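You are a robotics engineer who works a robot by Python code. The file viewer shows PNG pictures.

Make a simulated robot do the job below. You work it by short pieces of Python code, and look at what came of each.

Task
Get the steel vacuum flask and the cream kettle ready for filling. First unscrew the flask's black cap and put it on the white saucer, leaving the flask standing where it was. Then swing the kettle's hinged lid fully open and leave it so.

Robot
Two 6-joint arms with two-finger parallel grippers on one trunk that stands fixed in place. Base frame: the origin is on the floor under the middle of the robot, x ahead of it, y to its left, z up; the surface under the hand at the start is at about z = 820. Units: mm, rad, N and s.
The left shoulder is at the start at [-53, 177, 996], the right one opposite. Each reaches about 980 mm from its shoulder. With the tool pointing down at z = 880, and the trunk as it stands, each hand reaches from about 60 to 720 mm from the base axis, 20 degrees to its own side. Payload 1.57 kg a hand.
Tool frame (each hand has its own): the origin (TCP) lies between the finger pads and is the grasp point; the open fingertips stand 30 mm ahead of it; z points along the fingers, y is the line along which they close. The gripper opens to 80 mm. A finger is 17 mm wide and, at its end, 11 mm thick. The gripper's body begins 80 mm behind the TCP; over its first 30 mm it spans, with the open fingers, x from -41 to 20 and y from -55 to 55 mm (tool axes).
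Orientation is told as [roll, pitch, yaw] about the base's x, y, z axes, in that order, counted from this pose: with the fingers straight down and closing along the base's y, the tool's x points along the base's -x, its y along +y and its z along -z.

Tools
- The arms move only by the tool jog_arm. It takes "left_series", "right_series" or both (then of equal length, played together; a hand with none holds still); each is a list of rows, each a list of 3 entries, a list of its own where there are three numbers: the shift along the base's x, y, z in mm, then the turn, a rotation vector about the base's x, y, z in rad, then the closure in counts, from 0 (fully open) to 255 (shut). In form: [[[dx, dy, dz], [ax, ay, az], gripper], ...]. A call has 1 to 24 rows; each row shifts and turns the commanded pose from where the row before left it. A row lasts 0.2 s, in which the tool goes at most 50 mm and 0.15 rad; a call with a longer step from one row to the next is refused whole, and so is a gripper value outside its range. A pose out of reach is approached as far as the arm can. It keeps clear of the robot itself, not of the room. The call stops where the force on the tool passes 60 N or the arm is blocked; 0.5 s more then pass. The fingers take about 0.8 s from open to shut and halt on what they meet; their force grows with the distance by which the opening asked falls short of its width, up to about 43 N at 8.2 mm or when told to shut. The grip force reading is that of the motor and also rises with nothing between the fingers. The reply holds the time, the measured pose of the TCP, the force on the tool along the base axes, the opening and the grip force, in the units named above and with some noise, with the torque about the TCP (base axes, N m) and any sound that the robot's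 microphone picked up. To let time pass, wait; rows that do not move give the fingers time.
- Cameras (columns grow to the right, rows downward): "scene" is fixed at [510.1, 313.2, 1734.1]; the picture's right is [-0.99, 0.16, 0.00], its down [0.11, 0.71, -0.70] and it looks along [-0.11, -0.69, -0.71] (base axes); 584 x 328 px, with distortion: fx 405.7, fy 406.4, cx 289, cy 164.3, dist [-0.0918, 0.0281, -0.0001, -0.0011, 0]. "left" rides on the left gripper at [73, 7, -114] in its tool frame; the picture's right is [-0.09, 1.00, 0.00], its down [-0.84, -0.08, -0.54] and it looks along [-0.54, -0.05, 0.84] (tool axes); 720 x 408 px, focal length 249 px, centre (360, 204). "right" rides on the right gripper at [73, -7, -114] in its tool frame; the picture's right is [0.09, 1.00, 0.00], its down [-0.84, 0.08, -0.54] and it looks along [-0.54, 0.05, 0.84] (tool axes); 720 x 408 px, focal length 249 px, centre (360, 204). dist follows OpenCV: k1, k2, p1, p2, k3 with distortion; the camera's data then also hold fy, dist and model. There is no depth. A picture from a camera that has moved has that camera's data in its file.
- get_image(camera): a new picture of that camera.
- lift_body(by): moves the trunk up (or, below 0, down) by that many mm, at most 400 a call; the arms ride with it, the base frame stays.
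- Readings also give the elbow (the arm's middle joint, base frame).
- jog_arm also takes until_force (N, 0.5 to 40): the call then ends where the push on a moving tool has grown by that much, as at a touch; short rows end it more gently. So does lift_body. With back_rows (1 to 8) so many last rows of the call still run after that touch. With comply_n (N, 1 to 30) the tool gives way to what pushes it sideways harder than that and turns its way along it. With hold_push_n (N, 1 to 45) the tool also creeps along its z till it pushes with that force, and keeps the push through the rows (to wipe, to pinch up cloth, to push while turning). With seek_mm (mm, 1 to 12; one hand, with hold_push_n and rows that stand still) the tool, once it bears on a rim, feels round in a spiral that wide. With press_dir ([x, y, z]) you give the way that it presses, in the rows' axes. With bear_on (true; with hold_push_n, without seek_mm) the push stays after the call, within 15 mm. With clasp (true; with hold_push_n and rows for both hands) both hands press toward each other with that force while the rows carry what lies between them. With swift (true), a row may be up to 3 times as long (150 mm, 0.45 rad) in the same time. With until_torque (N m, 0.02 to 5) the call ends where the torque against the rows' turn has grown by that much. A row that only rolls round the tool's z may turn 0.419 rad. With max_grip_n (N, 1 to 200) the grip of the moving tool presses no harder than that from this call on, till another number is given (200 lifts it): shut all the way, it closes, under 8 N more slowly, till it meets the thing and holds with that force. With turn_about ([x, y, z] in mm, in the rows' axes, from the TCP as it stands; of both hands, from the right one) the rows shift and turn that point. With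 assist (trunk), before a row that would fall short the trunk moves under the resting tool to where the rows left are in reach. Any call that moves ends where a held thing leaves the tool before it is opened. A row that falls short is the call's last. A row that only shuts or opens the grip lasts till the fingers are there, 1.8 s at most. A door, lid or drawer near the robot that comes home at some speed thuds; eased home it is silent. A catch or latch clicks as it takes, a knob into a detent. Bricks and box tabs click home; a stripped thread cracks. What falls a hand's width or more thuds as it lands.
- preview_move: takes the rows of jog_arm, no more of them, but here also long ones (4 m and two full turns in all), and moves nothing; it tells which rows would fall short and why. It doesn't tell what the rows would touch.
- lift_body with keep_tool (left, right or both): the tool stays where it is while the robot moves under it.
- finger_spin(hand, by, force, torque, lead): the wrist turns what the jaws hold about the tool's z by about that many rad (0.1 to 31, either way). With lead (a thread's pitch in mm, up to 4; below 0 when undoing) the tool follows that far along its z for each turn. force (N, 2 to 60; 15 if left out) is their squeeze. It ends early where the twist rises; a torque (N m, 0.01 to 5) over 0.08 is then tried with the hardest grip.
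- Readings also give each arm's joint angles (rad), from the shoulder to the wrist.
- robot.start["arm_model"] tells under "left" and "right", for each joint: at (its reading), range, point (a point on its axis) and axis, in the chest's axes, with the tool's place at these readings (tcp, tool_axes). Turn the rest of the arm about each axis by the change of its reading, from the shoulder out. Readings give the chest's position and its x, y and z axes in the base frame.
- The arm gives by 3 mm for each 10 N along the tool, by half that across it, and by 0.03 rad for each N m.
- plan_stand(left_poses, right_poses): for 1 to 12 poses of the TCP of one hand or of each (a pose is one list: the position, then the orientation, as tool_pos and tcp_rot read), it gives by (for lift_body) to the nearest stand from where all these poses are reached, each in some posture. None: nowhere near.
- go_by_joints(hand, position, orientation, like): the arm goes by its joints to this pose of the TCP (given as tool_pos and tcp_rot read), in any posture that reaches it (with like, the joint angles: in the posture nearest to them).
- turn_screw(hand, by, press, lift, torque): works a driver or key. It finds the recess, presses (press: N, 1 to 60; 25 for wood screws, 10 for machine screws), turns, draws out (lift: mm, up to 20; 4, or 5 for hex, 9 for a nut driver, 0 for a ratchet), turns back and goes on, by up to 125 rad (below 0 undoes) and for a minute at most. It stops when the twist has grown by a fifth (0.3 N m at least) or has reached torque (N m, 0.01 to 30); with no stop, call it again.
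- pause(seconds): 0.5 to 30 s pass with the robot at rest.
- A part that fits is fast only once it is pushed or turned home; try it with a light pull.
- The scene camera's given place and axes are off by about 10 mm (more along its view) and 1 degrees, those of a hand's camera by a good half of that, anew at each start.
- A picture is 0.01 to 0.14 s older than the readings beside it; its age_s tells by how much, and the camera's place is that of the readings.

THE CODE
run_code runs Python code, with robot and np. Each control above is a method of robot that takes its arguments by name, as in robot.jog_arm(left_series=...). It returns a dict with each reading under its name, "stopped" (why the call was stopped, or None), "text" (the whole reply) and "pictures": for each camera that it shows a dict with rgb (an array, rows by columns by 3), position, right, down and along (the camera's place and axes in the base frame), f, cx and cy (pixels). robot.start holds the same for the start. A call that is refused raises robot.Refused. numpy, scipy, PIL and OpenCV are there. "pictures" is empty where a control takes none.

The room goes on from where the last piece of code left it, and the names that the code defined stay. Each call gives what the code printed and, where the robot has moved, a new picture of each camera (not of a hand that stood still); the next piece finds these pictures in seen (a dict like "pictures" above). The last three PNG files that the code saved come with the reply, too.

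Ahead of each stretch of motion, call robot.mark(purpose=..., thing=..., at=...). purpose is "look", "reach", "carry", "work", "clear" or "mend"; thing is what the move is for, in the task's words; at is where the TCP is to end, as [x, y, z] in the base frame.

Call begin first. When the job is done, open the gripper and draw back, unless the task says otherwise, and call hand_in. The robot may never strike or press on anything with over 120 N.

Request:
begin()

```text
The code runs in /workdir/runs/start0.
clock: 0.0
left_tool_pos: [350.3, 5.3, 1322.9]
left_tcp_rot: [0.001, 0.001, -0.002]
left_ft_force: [0.3, -0.3, -0.7]
left_moment: [0.07, 0.05, 0.0]
left_finger_gap: 80.3
left_gripper_force: 0.1
left_joint angles: [-0.487, 0.291, 0.0, 0.553, -0.066, 1.447, 0.492]
left_elbow: [78.1, 128.9, 1311.2]
right_tool_pos: [354.4, -351.3, 1294.2]
right_tcp_rot: [0.0, -0.001, -0.001]
right_ft_force: [0.1, -0.2, 0.7]
right_moment: [0.02, -0.01, 0.02]
right_finger_gap: 79.9
right_gripper_force: 0.0
right_joint angles: [0.483, 0.166, 0.0, 0.752, 0.065, 1.447, -0.487]
right_elbow: [43.2, -204.4, 1323.2]
trunk travel left (down, up): [-278.0, 50.0]
chest position: [-82.8, -0.2, 999.9]
chest axes: [[0.9903, -0.0002, -0.1392], [0.0002, 1.0, 0.0], [0.1392, 0.0, 0.9903]]
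at 0 s; pictures: scene, right, left
```

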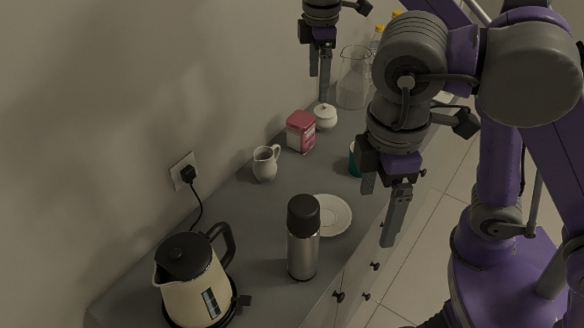

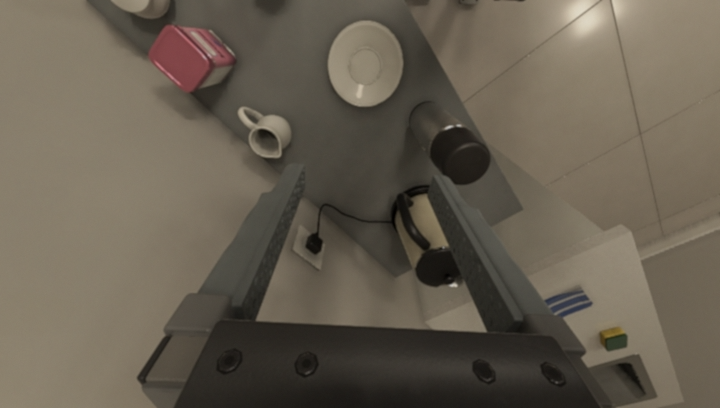

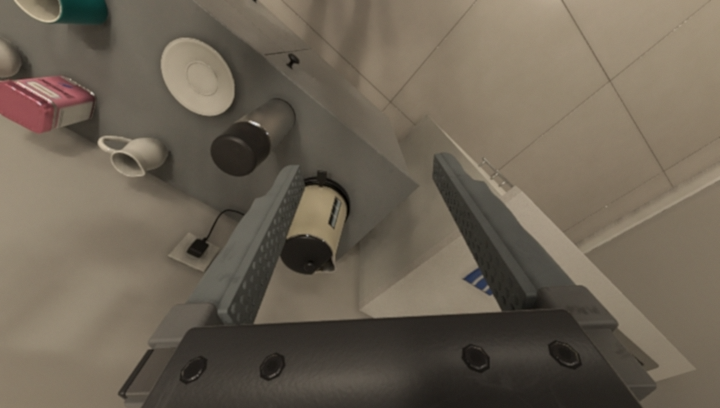

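```python
from PIL import Image
import cv2, json
S=robot.start
print(S.keys())
for k,p in S['pictures'].items():
    print(k,{a:(b if a!='rgb' else b.shape) for a,b in p.items()})
print(S['arm_model'])
def crop(p,box,scale,name,gain=1.0):
    im=Image.fromarray(np.clip(p['rgb'].astype(float)*gain,0,255).astype(np.uint8)).crop(box)
    im=im.resize((im.width*scale,im.height*scale),Image.BICUBIC)
    im.save(name)
P0=S['pictures']
crop(P0['scene'],(130,170,370,328),5,'a.png',1.6)
crop(P0['left'],(140,20,400,290),4,'b.png',1.5)
crop(P0['right'],(300,10,540,300),4,'c.png',1.5)
```

```text
dict_keys(['stopped', 'text', 'clock', 'left_tool_pos', 'left_tcp_rot', 'left_ft_force', 'left_moment', 'left_finger_gap', 'left_gripper_force', 'left_joint angles', 'left_elbow', 'right_tool_pos', 'right_tcp_rot', 'right_ft_force', 'right_moment', 'right_finger_gap', 'right_gripper_force', 'right_joint angles', 'right_elbow', 'trunk travel left (down, up)', 'chest position', 'chest axes', 'pictures', 'arm_model'])
scene {'position': array([ 510.1,  313.2, 1734.1]), 'right': array([-0.987 ,  0.1606,  0.    ]), 'down': array([ 0.1148,  0.7056, -0.6992]), 'along': array([-0.1123, -0.6901, -0.7149]), 'f': 405.7, 'cx': 289.0, 'cy': 164.3, 'fy': 406.4, 'dist': array([-0.0918,  0.0281, -0.0001, -0.0011,  0.    ]), 'model': 'radial', 'age_s': 0.086, 'rgb': (328, 584, 3)}
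right {'position': array([ 280.7, -356.7, 1409.1]), 'right': array([-0.0897,  0.9959, -0.0021]), 'down': array([0.8357, 0.0763, 0.5438]), 'along': array([ 0.5418,  0.0469, -0.8392]), 'f': 249.3, 'cx': 360.0, 'cy': 204.0, 'age_s': 0.081, 'rgb': (408, 720, 3)}
left {'position': array([ 277.9,   11.7, 1437.3]), 'right': array([9.130e-02, 9.958e-01, 1.000e-04]), 'down': array([ 0.8369, -0.0768,  0.5419]), 'along': array([ 0.5396, -0.0494, -0.8404]), 'f': 249.3, 'cx': 360.0, 'cy': 204.0, 'age_s': 0.075, 'rgb': (408, 720, 3)}
{'left': {'at': [-0.48764, 0.29217, 0.0, 0.55327, -0.0658, 1.4474, 0.49148], 'range': [[-2.25147, 2.25147], [-0.90757, 1.46608], [0.0, 0.0], [0.48869, 2.9147], [-2.86234, 2.86234], [-2.00713, 2.00713], [-3.00197, 3.00197]], 'point': [[30.0, 176.6, -161.9], [30.0, 176.6, 0.0], [56.2, 162.7, 98.6], [117.4, 130.2, 328.6], [264.4, 52.2, 598.2], [352.8, 5.4, 598.2], [361.8, 5.4, 533.8]], 'axis': [[0.0, 0.0, 1.0], [0.0, 0.0, 0.0], [0.0, 0.0, 0.0], [0.0, 0.0, 0.0], [-0.8834, 0.4686, 0.0], [0.4676, 0.8815, 0.0658], [-0.1392, 0.0, 0.9903]], 'slides': [False, False, False, False, False, False, False], 'tcp': [383.4, 5.4, 380.3], 'tool_axes': [[-0.9903, 0.0003, -0.1392], [0.0003, 1.0, 0.0], [0.1392, 0.0, -0.9903]]}, 'right': {'at': [0.48398, 0.16616, 0.0, 0.75241, 0.06475, 1.44653, -0.48747], 'range': [[-2.25147, 2.25147], [-0.90757, 1.46608], [0.0, 0.0], [0.48869, 2.9147], [-2.86234, 2.86234], [-2.00713, 2.00713], [-3.00197, 3.00197]], 'point': [[30.0, -176.6, -161.9], [30.0, -176.6, 0.0], [45.1, -184.5, 101.5], [80.2, -203.0, 338.5], [271.9, -303.7, 569.7], [360.4, -350.3, 569.7], [369.5, -350.3, 505.4]], 'axis': [[0.0, 0.0, -1.0], [0.0, 0.0, 0.0], [0.0, 0.0, 0.0], [0.0, 0.0, 0.0], [0.8851, -0.4654, 0.0], [0.4644, 0.8833, 0.0648], [0.1396, -0.0008, -0.9902]], 'slides':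 [False, False, False, False, False, False, False], 'tcp': [391.1, -350.4, 351.9], 'tool_axes': [[-0.9902, 0.0006, -0.1396], [0.0007, 1.0, -0.0007], [0.1396, -0.0008, -0.9902]]}}
at 0 s; pictures: a.png, b.png, c.png
```

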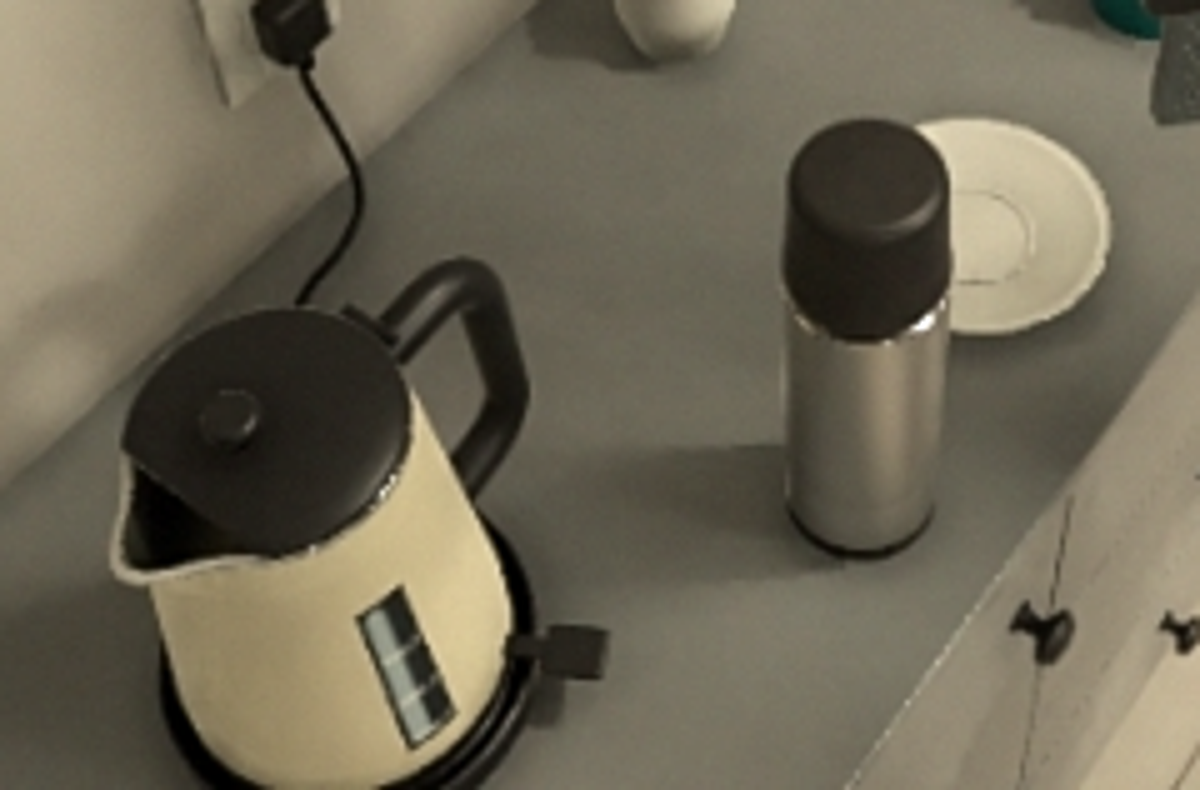

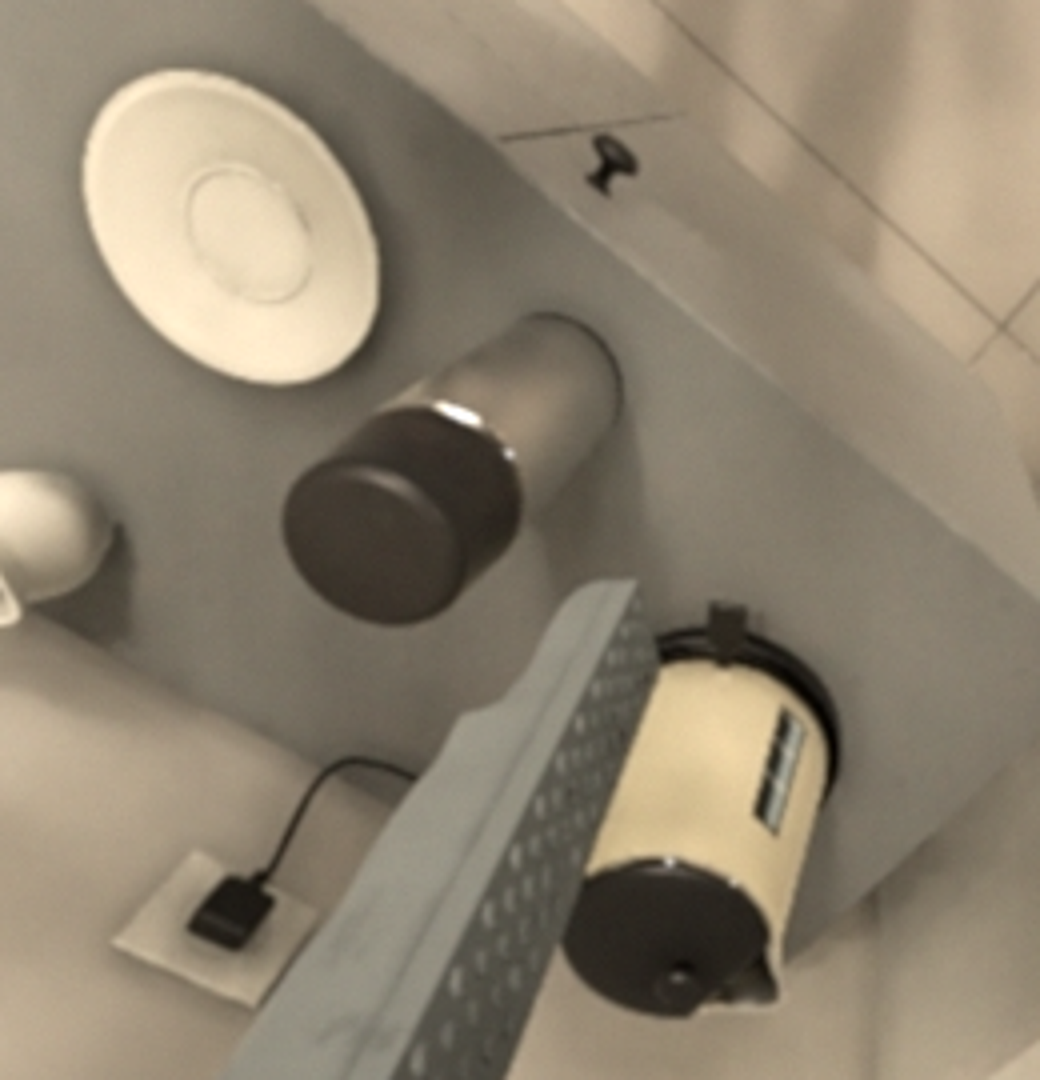

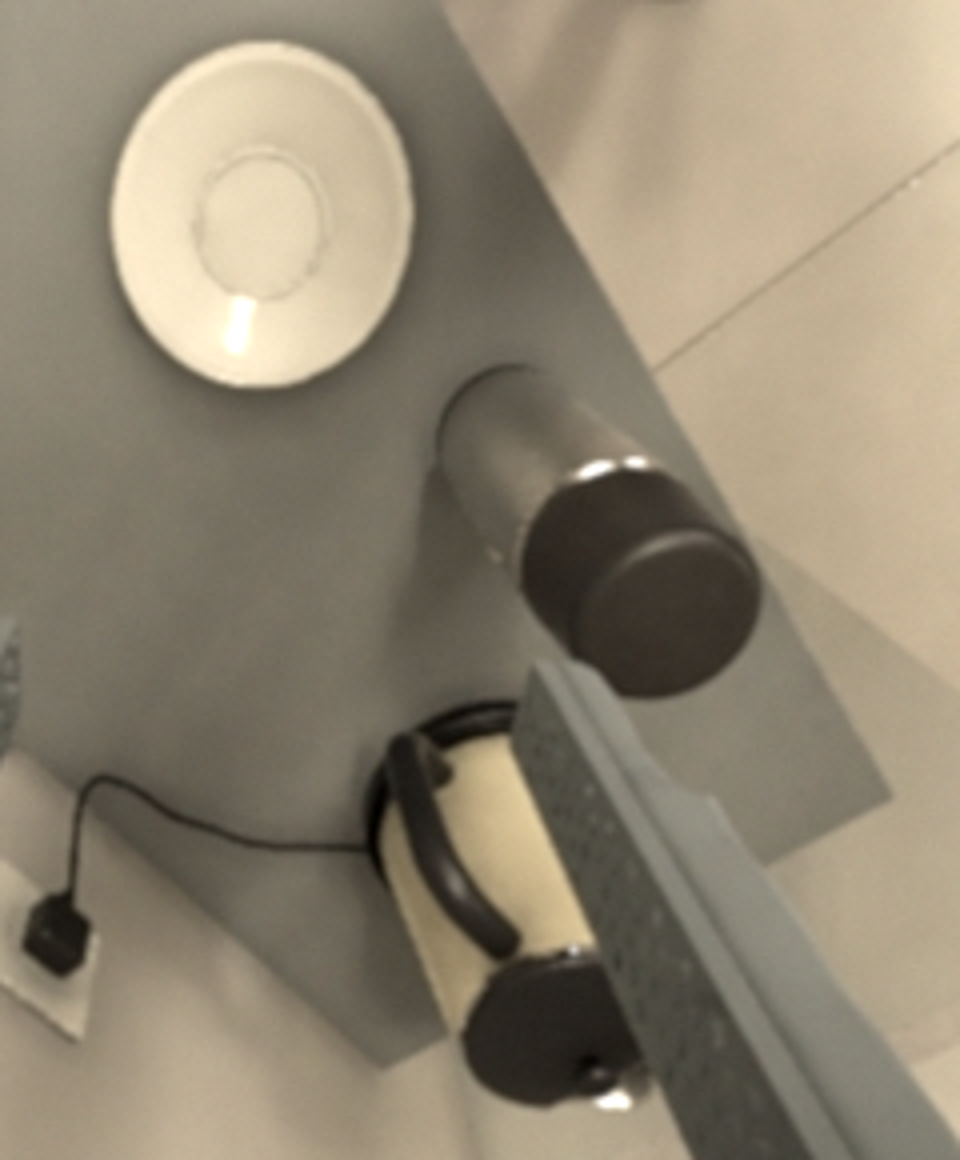

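```python
def ray(p,u,v):
    if 'dist' in p:
        K=np.array([[p['f'],0,p['cx']],[0,p['fy'],p['cy']],[0,0,1]])
        x,y=cv2.undistortPoints(np.array([[[u,v]]],float),K,np.array(p['dist']))[0,0]
    else:
        x=(u-p['cx'])/p['f'];y=(v-p['cy'])/p['f']
    d=np.array(p['along'])+x*np.array(p['right'])+y*np.array(p['down'])
    return np.array(p['position'],float),d/np.linalg.norm(d)
def proj(p,X):
    X=np.atleast_2d(X)-np.array(p['position'])
    z=X@np.array(p['along']);x=X@np.array(p['right'])/z;y=X@np.array(p['down'])/z
    if 'dist' in p:
        k1,k2,p1,p2,k3=p['dist'];r2=x*x+y*y;k=1+k1*r2+k2*r2*r2+k3*r2**3
        x,y=x*k+2*p1*x*y+p2*(r2+2*x*x),y*k+p1*(r2+2*y*y)+2*p2*x*y
        return np.c_[p['f']*x+p['cx'],p['fy']*y+p['cy']]
    return np.c_[p['f']*x+p['cx'],p['f']*y+p['cy']]
def tri(obs):
    A=np.zeros((3,3));b=np.zeros(3);R=[]
    for p,u,v in obs:
        o,d=ray(p,u,v);M=np.eye(3)-np.outer(d,d);A+=M;b+=M@o;R.append((o,M))
    X=np.linalg.solve(A,b)
    return X.round(1),[round(float(np.linalg.norm(M@(X-o))),1) for o,M in R]
def atz(p,u,v,z):
    o,d=ray(p,u,v);return (o+d*(z-o[2])/d[2]).round(1)
sc=lambda x,y:(P0['scene'],130+(x+.5)/5-.5,170+(y+.5)/5-.5)
lc=lambda x,y:(P0['left'],140+(x+.5)/4-.5,20+(y+.5)/4-.5)
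rc=lambda x,y:(P0['right'],300+(x+.5)/4-.5,10+(y+.5)/4-.5)
print('cap top',tri([sc(867,180),lc(374,543),rc(668,614)]),tri([lc(374,543),rc(668,614)]))
print('saucer c',tri([sc(975,237),lc(249,234),rc(262,224)]),tri([lc(249,234),rc(262,224)]))
print('knob',tri([sc(230,415),lc(677,986),rc(596,1077)]),tri([lc(677,986),rc(596,1077)]))
print('plug',tri([sc(292,20),lc(232,912),rc(56,936)]),tri([lc(232,912),rc(56,936)]))
print('corner',tri([(P0['left'],418,186),(P0['right'],523,209)]))
print('switch',tri([sc(575,650),lc(728,622)]))
print('drawer knob',tri([sc(1052,635),lc(614,155)]))
for z in (820,):
    print('counter edge',atz(*sc(850,785),z),atz(*sc(1195,292),z),atz(*lc(310,0),z),atz(*lc(1035,600),z),atz(*rc(440,0),z),atz(*rc(890,797),z))
    print('wall edge',atz(*sc(0,490),z),atz(*sc(540,0),z),atz(*rc(385,1068),z),atz(*rc(20,750),z))
```

```text
cap top (array([ 403. , -193.7, 1083.6]), [4.4, 2.9, 6.1]) (array([ 406.7, -193.9, 1079.4]), [3.8, 3.8])
saucer c (array([ 311.1, -340.7,  832. ]), [7.1, 3.2, 8.7]) (array([ 315.2, -343.7,  821.3]), [4.6, 4.6])
knob (array([ 663.7, -136.8, 1063.3]), [5.5, 4.0, 6.2]) (array([ 674.8, -136.3, 1056.1]), [1.9, 1.9])
plug (array([ 656.4, -421.1,  988.6]), [7.2, 3.4, 9.4]) (array([ 668.1, -427.7,  980.4]), [4.8, 4.8])
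corner (array([636.8, 145.3, 812.5]), [2.9, 2.9])
switch (array([ 541.6, -107.8,  882.5]), [0.5, 0.5])
drawer knob (array([ 294.4, -157.8,  715.8]), [0.2, 0.2])
counter edge [425.7 -53.  820. ] [ 189.8 -292.8  820. ] [ 212.4 -268.4  820. ] [573.5  88.9 820. ] [ 221.2 -270.1  820. ] [635.5 137.4 820. ]
wall edge [ 828.7 -269.9  820. ] [ 528.3 -572.1  820. ] [ 948.7 -173.   820. ] [ 652.4 -478.4  820. ]
at 0 s; pictures: none, as the robot has not moved
```

```python
from scipy.spatial.transform import Rotation as Rot
R0=np.diag([-1.,1,-1])
def Rtool(rpy): return Rot.from_euler('xyz',rpy).as_matrix()@R0
def rpy_of(R): return Rot.from_matrix(R@R0).as_euler('xyz')
def avg(cam,n=6):
    ps=[]
    for i in range(n):
        r=robot.get_image(camera=cam); ps.append(r['pictures'][cam])
    p=dict(ps[-1]); p['rgb']=np.mean([q['rgb'].astype(float) for q in ps],0)
    for k in ('position','right','down','along'): p[k]=np.mean([q[k] for q in ps],0)
    p['reading']=r
    return p
A0={c:avg(c) for c in ('scene','left','right')}
print(A0['left']['reading']['text'])
from PIL import ImageDraw
def view(p,box,scale,name,pts=None,gamma=0.7,gain=1.2,lines=None,grid=True):
    a=np.clip((p['rgb'].astype(float)/255)**gamma*gain*255,0,255).astype(np.uint8)
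    im=Image.fromarray(a).crop(box); im=im.resize((im.width*scale,im.height*scale),Image.BICUBIC)
    d=ImageDraw.Draw(im)
    f=lambda u,v:((u-box[0]+.5)*scale-.5,(v-box[1]+.5)*scale-.5)
    if pts is not None:
        for u,v in proj(p,pts):
            x,y=f(u,v); d.ellipse([x-1.5,y-1.5,x+1.5,y+1.5],fill=(255,0,0))
    if lines is not None:
        for L in lines:
            d.line([f(u,v) for u,v in proj(p,L)],fill=(0,255,0),width=1)
    if name: im.save(name)
    return im
def tips(r,h):
    R=Rtool(r[h+'_tcp_rot']);t=np.array(r[h+'_tool_pos']);g=r[h+'_finger_gap']/2
    return np.array([t+R@np.array([x,s*y,30]) for s in(-1,1) for x in(-8.5,8.5) for y in (g,g+11)])
view(A0['scene'],(280,0,460,260),5,'a.png',np.r_[tips(S,'left'),tips(S,'right')])
view(A0['left'],(240,120,500,240),5,'b.png',tips(S,'left'))
view(A0['right'],(240,120,500,240),5,'c.png',tips(S,'right'))
```

```text
taken
at 0 s; pictures: a.png, b.png, c.png
```

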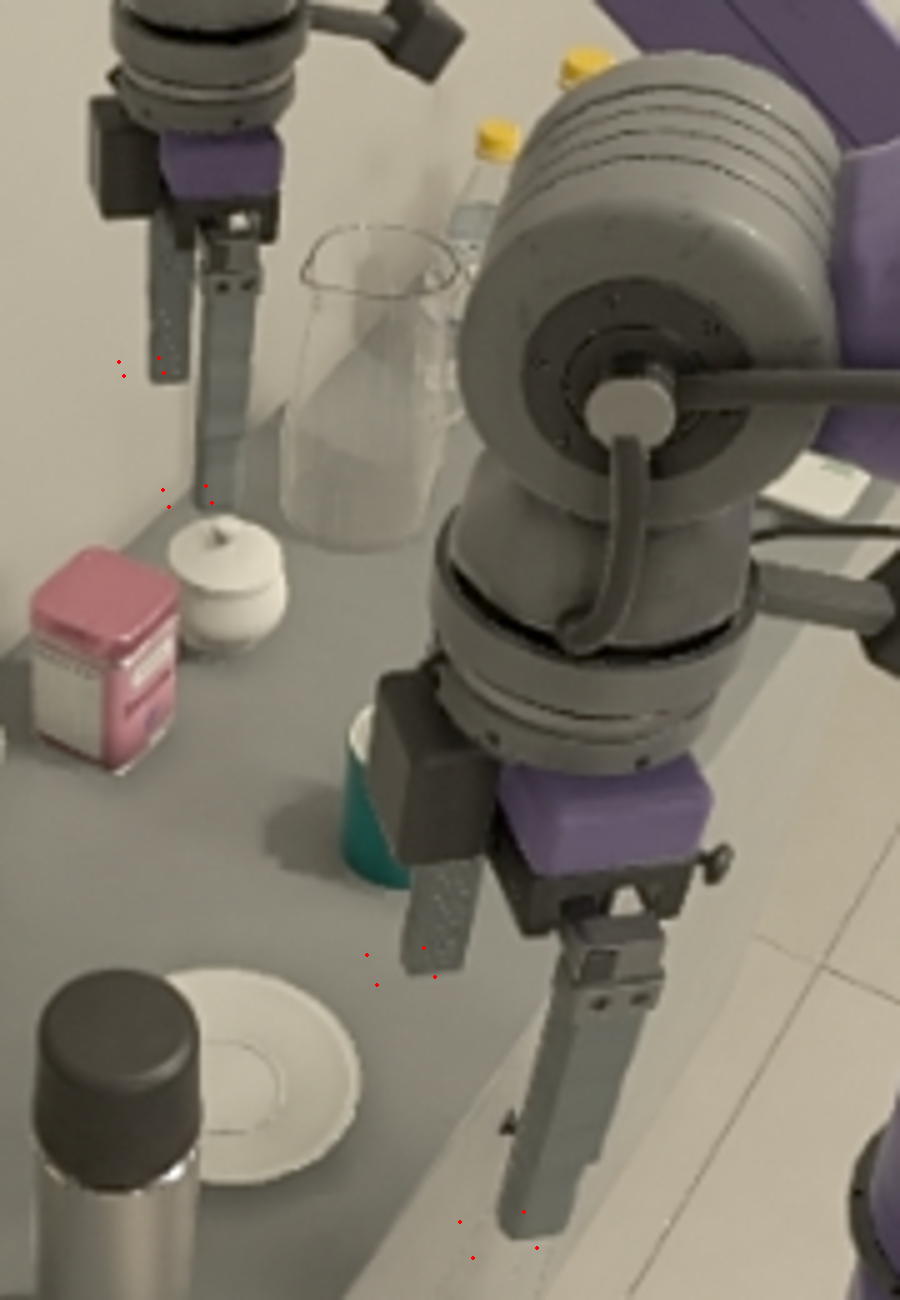

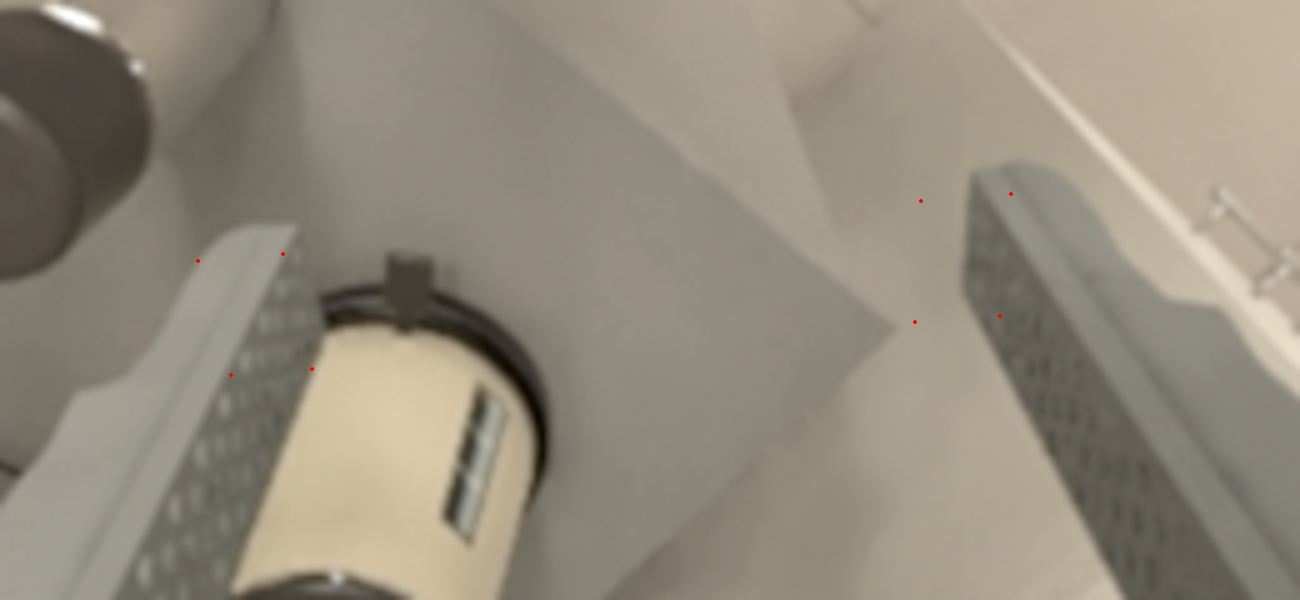

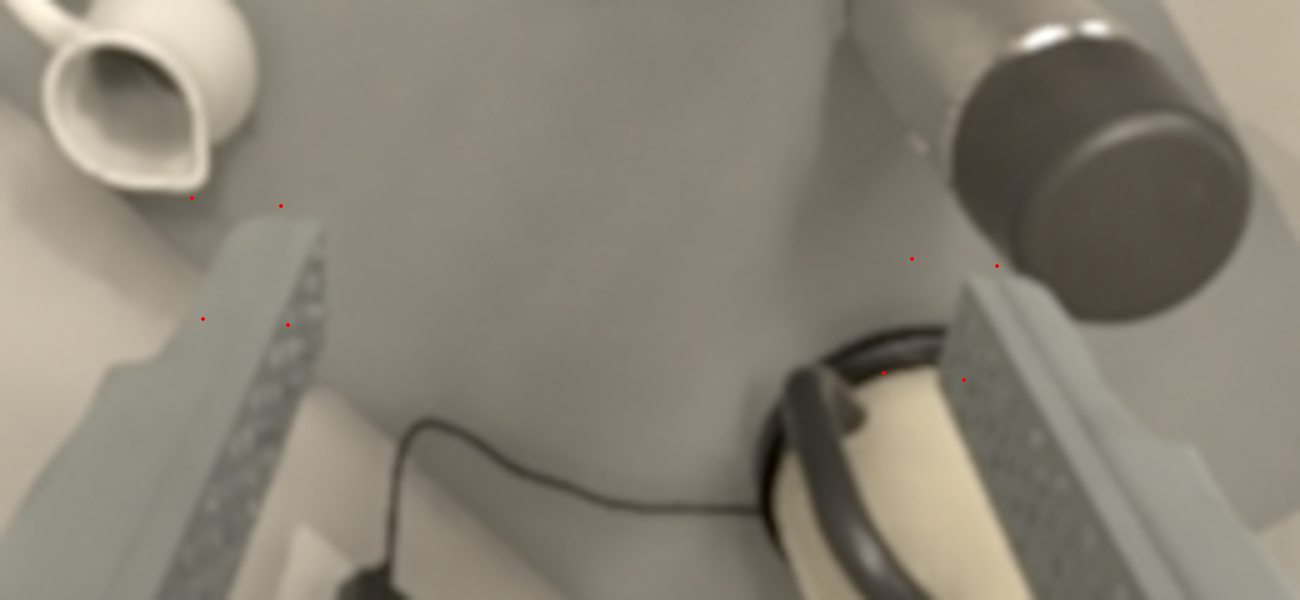

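```python
view(A0['scene'],(60,60,500,328),4,'a.png')
view(A0['left'],(0,0,720,330),2,'b.png')
view(A0['right'],(0,0,720,330),2,'c.png')
```

```text
at 0 s; pictures: a.png, b.png, c.png
```

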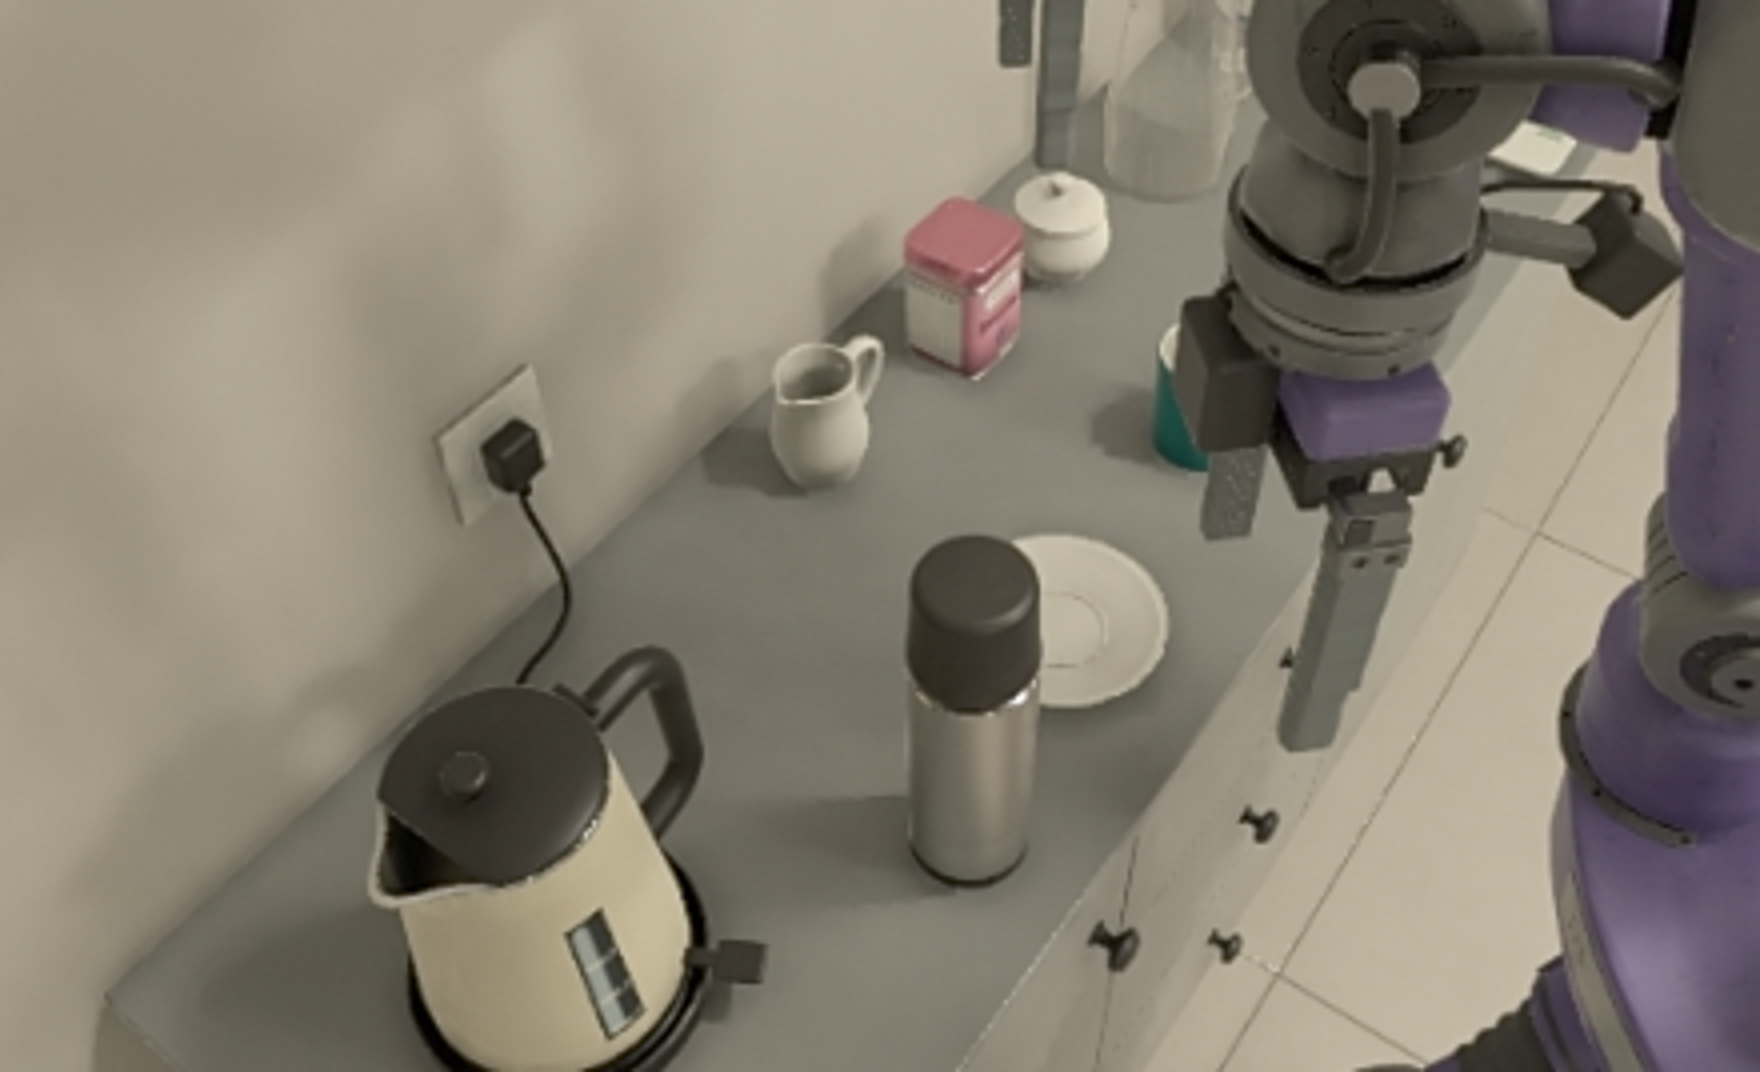

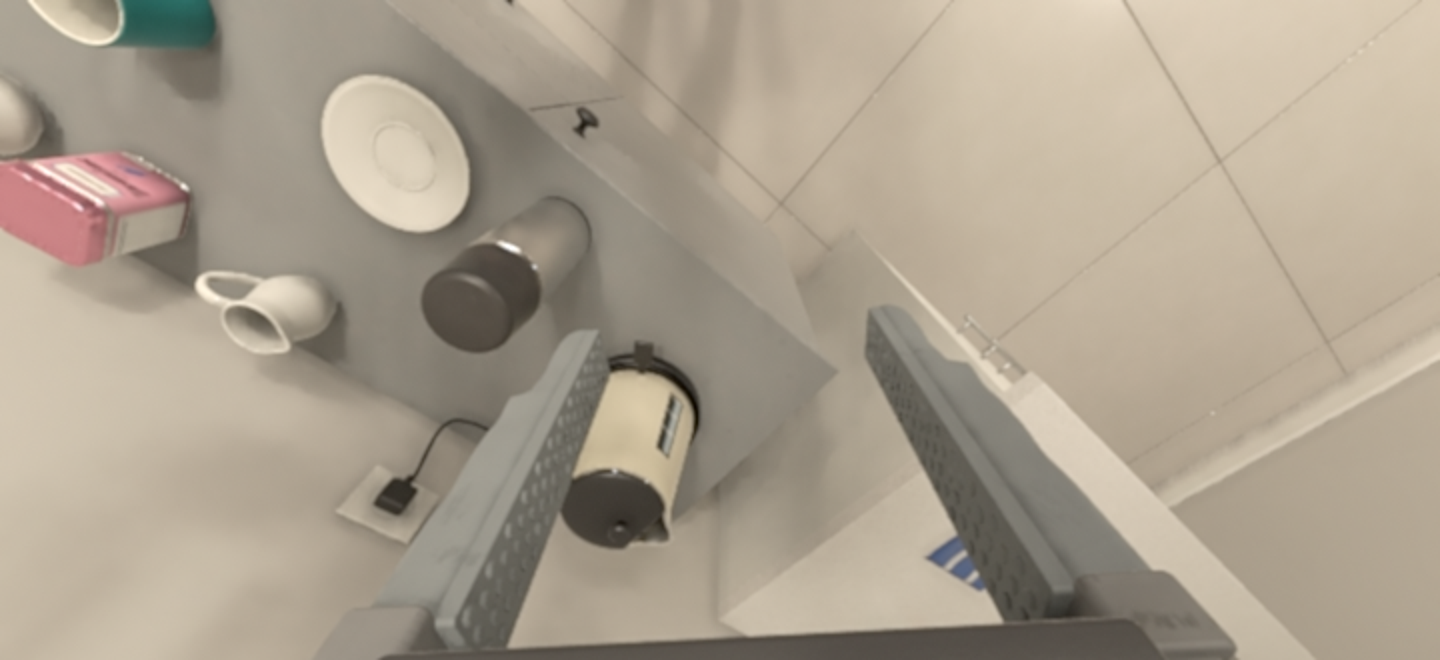

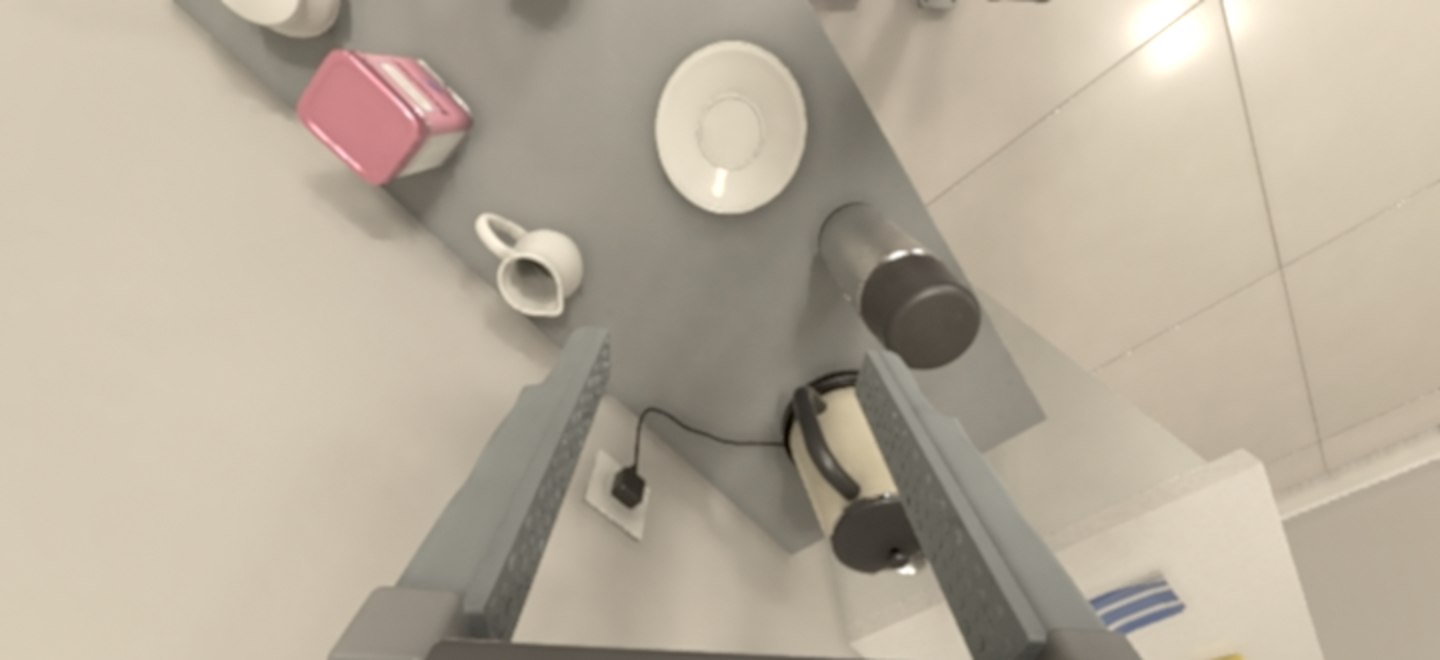

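```python
from scipy.optimize import least_squares
for c in A0: A0[c]['cam']=c
def px(box,s): return lambda x,y:(box[0]+(x+.5)/s-.5,box[1]+(y+.5)/s-.5)
s4=lambda x,y:(A0['scene'],)+px((60,60),4)(x,y)
s5=lambda x,y:(A0['scene'],)+px((280,0),5)(x,y)
l2=lambda x,y:(A0['left'],)+px((0,0),2)(x,y)
r2=lambda x,y:(A0['right'],)+px((0,0),2)(x,y)
l5=lambda x,y:(A0['left'],)+px((240,120),5)(x,y)
r5=lambda x,y:(A0['right'],)+px((240,120),5)(x,y)
sc=lambda x,y:(A0['scene'],)+px((130,170),5)(x,y)
lc=lambda x,y:(A0['left'],)+px((140,20),4)(x,y)
rc=lambda x,y:(A0['right'],)+px((300,10),4)(x,y)
CAL={c:np.zeros(6) for c in A0}
def cor(p,cal=None):
    d=(cal or CAL)[p['cam']]; M=np.c_[p['right'],p['down'],p['along']]
    q=dict(p); q['position']=np.array(p['position'])+M@d[:3]; M2=M@Rot.from_rotvec(d[3:]).as_matrix()
    q['right'],q['down'],q['along']=M2.T; return q
def tp(r,h,v): return np.array(r[h+'_tool_pos'])+Rtool(r[h+'_tcp_rot'])@np.array(v,float)
known=[(l5(298,224),tp(S,'left',[8.5,-40,30]),1),(l5(326,330),tp(S,'left',[-8.5,-40,30]),2),(l5(974,170),tp(S,'left',[8.5,40,30]),1),(l5(963,290),tp(S,'left',[-8.5,40,30]),1.3),
(r5(324,220),tp(S,'right',[8.5,-40,30]),1),(r5(326,337),tp(S,'right',[-8.5,-40,30]),2),(r5(970,275),tp(S,'right',[8.5,40,30]),1),(r5(938,387),tp(S,'right',[-8.5,40,30]),2),
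(s5(151,383),tp(S,'right',[-8.5,-40,30]),.7),(s5(189,381),tp(S,'right',[8.5,-40,30]),.7),(s5(218,510),tp(S,'right',[0,49,30]),1.2),
(s5(405,975),tp(S,'left',[-8.5,-40,30]),.7),(s5(463,970),tp(S,'left',[8.5,-40,30]),.7),(s5(540,1238),tp(S,'left',[0,49,30]),1.2)]
shared={'cf':([l2(837,372),r2(1046,418)],'c',.7),'cb':([s4(106,997),r2(792,554)],'c',.7),
't1':([l2(1221,162),r2(1281,267)],0,.5),'t2':([l2(781,204),s4(1279,975)],0,.5),'t3':([l2(1347,373),r2(1327,471)],0,1),
'p1':([s4(528,364),l2(335,512),r2(585,499)],None,.7),'p2':([s4(438,439),l2(407,544),r2(641,540)],None,.7),'p3':([l2(378,464),r2(599,449)],None,.7),'p4':([s4(464,526),r2(651,487)],None,.7),
'spout':([s4(779,402),l2(288,349),r2(560,313)],None,1),'cap':([sc(867,180),lc(374,543),rc(668,614)],None,1),'saucer':([sc(975,237),lc(249,234),rc(262,224)],None,.6),
'knob':([sc(230,415),lc(677,986),rc(596,1077)],None,.8),'dk':([sc(1052,635),lc(614,155)],None,1),'tin':([s4(964,234),l2(42,212),r2(358,118)],None,1.5)}
def bundle():
    global CAL
    names=list(shared); x0=np.r_[np.zeros(18),820,np.concatenate([tri(shared[n][0])[0] for n in names])]
    def res(x):
        cal={c:x[6*i:6*i+6] for i,c in enumerate(('scene','left','right'))}; o=[]
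        o+=list(cal['scene']/np.array([7,7,12,.012,.012,.012]))
        for c in('left','right'): o+=list(cal[c]/np.array([4,4,5,.007,.007,.007]))
        o.append((x[18]-820)/5)
        for (p,u,v),X,s in known: o+=list((proj(cor(p,cal),X)[0]-[u,v])/s)
        for i,n in enumerate(names):
            X=x[19+3*i:22+3*i]; ob,z,s=shared[n]
            for p,u,v in ob: o+=list((proj(cor(p,cal),X)[0]-[u,v])/s)
            if z=='c': o.append((X[2]-x[18])/.5)
            elif z is not None: o.append((X[2]-z)/1)
        return np.array(o)
    s=least_squares(res,x0,loss='soft_l1',x_scale='jac'); x=s.x
    CAL={c:x[6*i:6*i+6] for i,c in enumerate(('scene','left','right'))}
    print('rms',np.sqrt(np.mean(s.fun**2)),'max',abs(s.fun).max(),'zc',x[18])
    for c in CAL: print(c,CAL[c].round(4))
    out={}
    for i,n in enumerate(names):
        X=x[19+3*i:22+3*i]; out[n]=X; print(n,X.round(1),[(proj(cor(p),X)[0]-[u,v]).round(1).tolist() for p,u,v in shared[n][0]])
    return out
np.set_printoptions(suppress=True)
PT=bundle()
```

```text
rms 28.38442957569051 max 237.17104127674816 zc 814.9414433380462
scene [ -1.5115  -1.0884 -11.7816  -0.0012  -0.0137   0.0113]
left [-2.3782  2.0127  9.2533 -0.0038 -0.0083 -0.0066]
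right [-6.4975 -1.9845  2.0883  0.0005  0.0013 -0.001 ]
cf [635.2 134.8 815. ] [[0.1, -0.0], [-0.1, -0.0]]
cb [ 952.9 -176.4  814.9] [[0.1, -0.2], [0.3, 0.4]]
t1 [ 565.5 1256.9   -0. ] [[-0.2, 0.0], [0.2, 0.0]]
t2 [ 484.  -500.1    0.1] [[-118.6, -5.4], [-106.2, 1.4]]
t3 [1246.9 1938.2    0. ] [[0.2, 0.6], [-0.2, -0.8]]
p1 [ 654.  -471.9 1021. ] [[0.3, -0.2], [0.4, 0.2], [-0.2, -0.1]]
p2 [ 710.7 -412.8 1020.9] [[-0.2, 0.0], [-0.2, -0.2], [0.1, 0.0]]
p3 [ 654.6 -474.8  934.3] [[0.0, 0.4], [0.0, -0.3]]
p4 [ 711.2 -413.1  935.4] [[0.5, 0.6], [-0.4, 0.6]]
spout [ 492.8 -511.9  919.5] [[0.5, -0.6], [0.6, 0.1], [-0.2, 0.1]]
cap [ 410.5 -199.4 1076.2] [[0.4, 0.2], [-0.1, 0.3], [-0.1, -0.0]]
saucer [ 319.2 -350.2  821.6] [[0.1, -0.6], [0.5, 0.0], [-0.1, -0.1]]
knob [ 677.5 -142.  1054.4] [[0.4, 0.6], [-0.2, 0.0], [-0.2, 0.5]]
dk [ 304.3 -180.5  662.3] [[0.0, 0.0], [-0.0, 0.0]]
tin [ 329.7 -660.8  929.4] [[0.7, -0.2], [0.3, 1.1], [-0.1, -0.6]]
at 0 s; pictures: none, as the robot has not moved
```

```python
del shared['t2']
PT=bundle()
def circ(c,r,z,n=40):
    t=np.linspace(0,2*np.pi,n+1); return np.c_[c[0]+r*np.cos(t),c[1]+r*np.sin(t),np.full(n+1,z)]
F=PT['cap']; zc=PT['cf'][2]
L=[circ(F,28,F[2]),circ(F,33,F[2]-58),circ(F,33,zc+3),circ(PT['saucer'],28,zc+7),circ(PT['saucer'],75,zc+18)]
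a=view(cor(A0['scene']),(270,180,370,295),8,None,np.concatenate(L))
b=view(cor(A0['left']),(150,25,310,190),6,None,np.concatenate(L))
c=view(cor(A0['right']),(320,10,500,195),6,None,np.concatenate(L))
a.save('a.png');b.save('b.png');c.save('c.png')
```

```text
rms 0.49086965380793496 max 1.6616220693016346 zc 816.8266713822941
scene [ -3.835    2.358  -11.0491   0.0033  -0.0104   0.0076]
left [-2.8979  1.8693  8.2812 -0.0051 -0.0062 -0.0052]
right [-6.6465 -2.0787  2.4308  0.0003  0.0031  0.0005]
cf [635.1 135.5 816.8] [[0.0, -0.1], [-0.1, 0.1]]
cb [ 948.6 -175.7  816.8] [[-0.1, -0.3], [0.4, -0.1]]
t1 [ 567.4 1263.6   -0. ] [[-0.1, -0.1], [0.1, 0.1]]
t3 [1252.3 1950.1    0. ] [[0.2, 0.5], [-0.2, -0.7]]
p1 [ 652.7 -470.7 1022. ] [[0.1, -0.1], [0.2, 0.1], [-0.1, -0.0]]
p2 [ 709.3 -411.8 1021.9] [[-0.3, 0.0], [-0.3, -0.4], [0.2, 0.1]]
p3 [ 654.2 -473.7  934.7] [[0.0, 0.2], [0.0, -0.2]]
p4 [ 708.9 -411.9  937.3] [[0.5, 0.5], [-0.3, 0.5]]
spout [ 491.9 -510.   921.3] [[0.3, -0.1], [0.2, 0.0], [-0.1, 0.1]]
cap [ 410.2 -199.1 1077. ] [[0.2, 0.4], [-0.2, 0.3], [0.0, -0.1]]
saucer [ 319.  -348.7  824.3] [[-0.4, -0.0], [-0.0, -0.0], [0.1, -0.1]]
knob [ 676.4 -141.5 1055.4] [[0.1, 0.3], [-0.3, -0.3], [-0.0, 0.5]]
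dk [ 304.3 -175.1  679.3] [[0.0, 0.0], [-0.0, 0.0]]
tin [ 329.6 -658.6  930.4] [[0.4, 0.8], [-0.1, 1.1], [-0.1, -0.5]]
at 0 s; pictures: a.png, b.png, c.png
```

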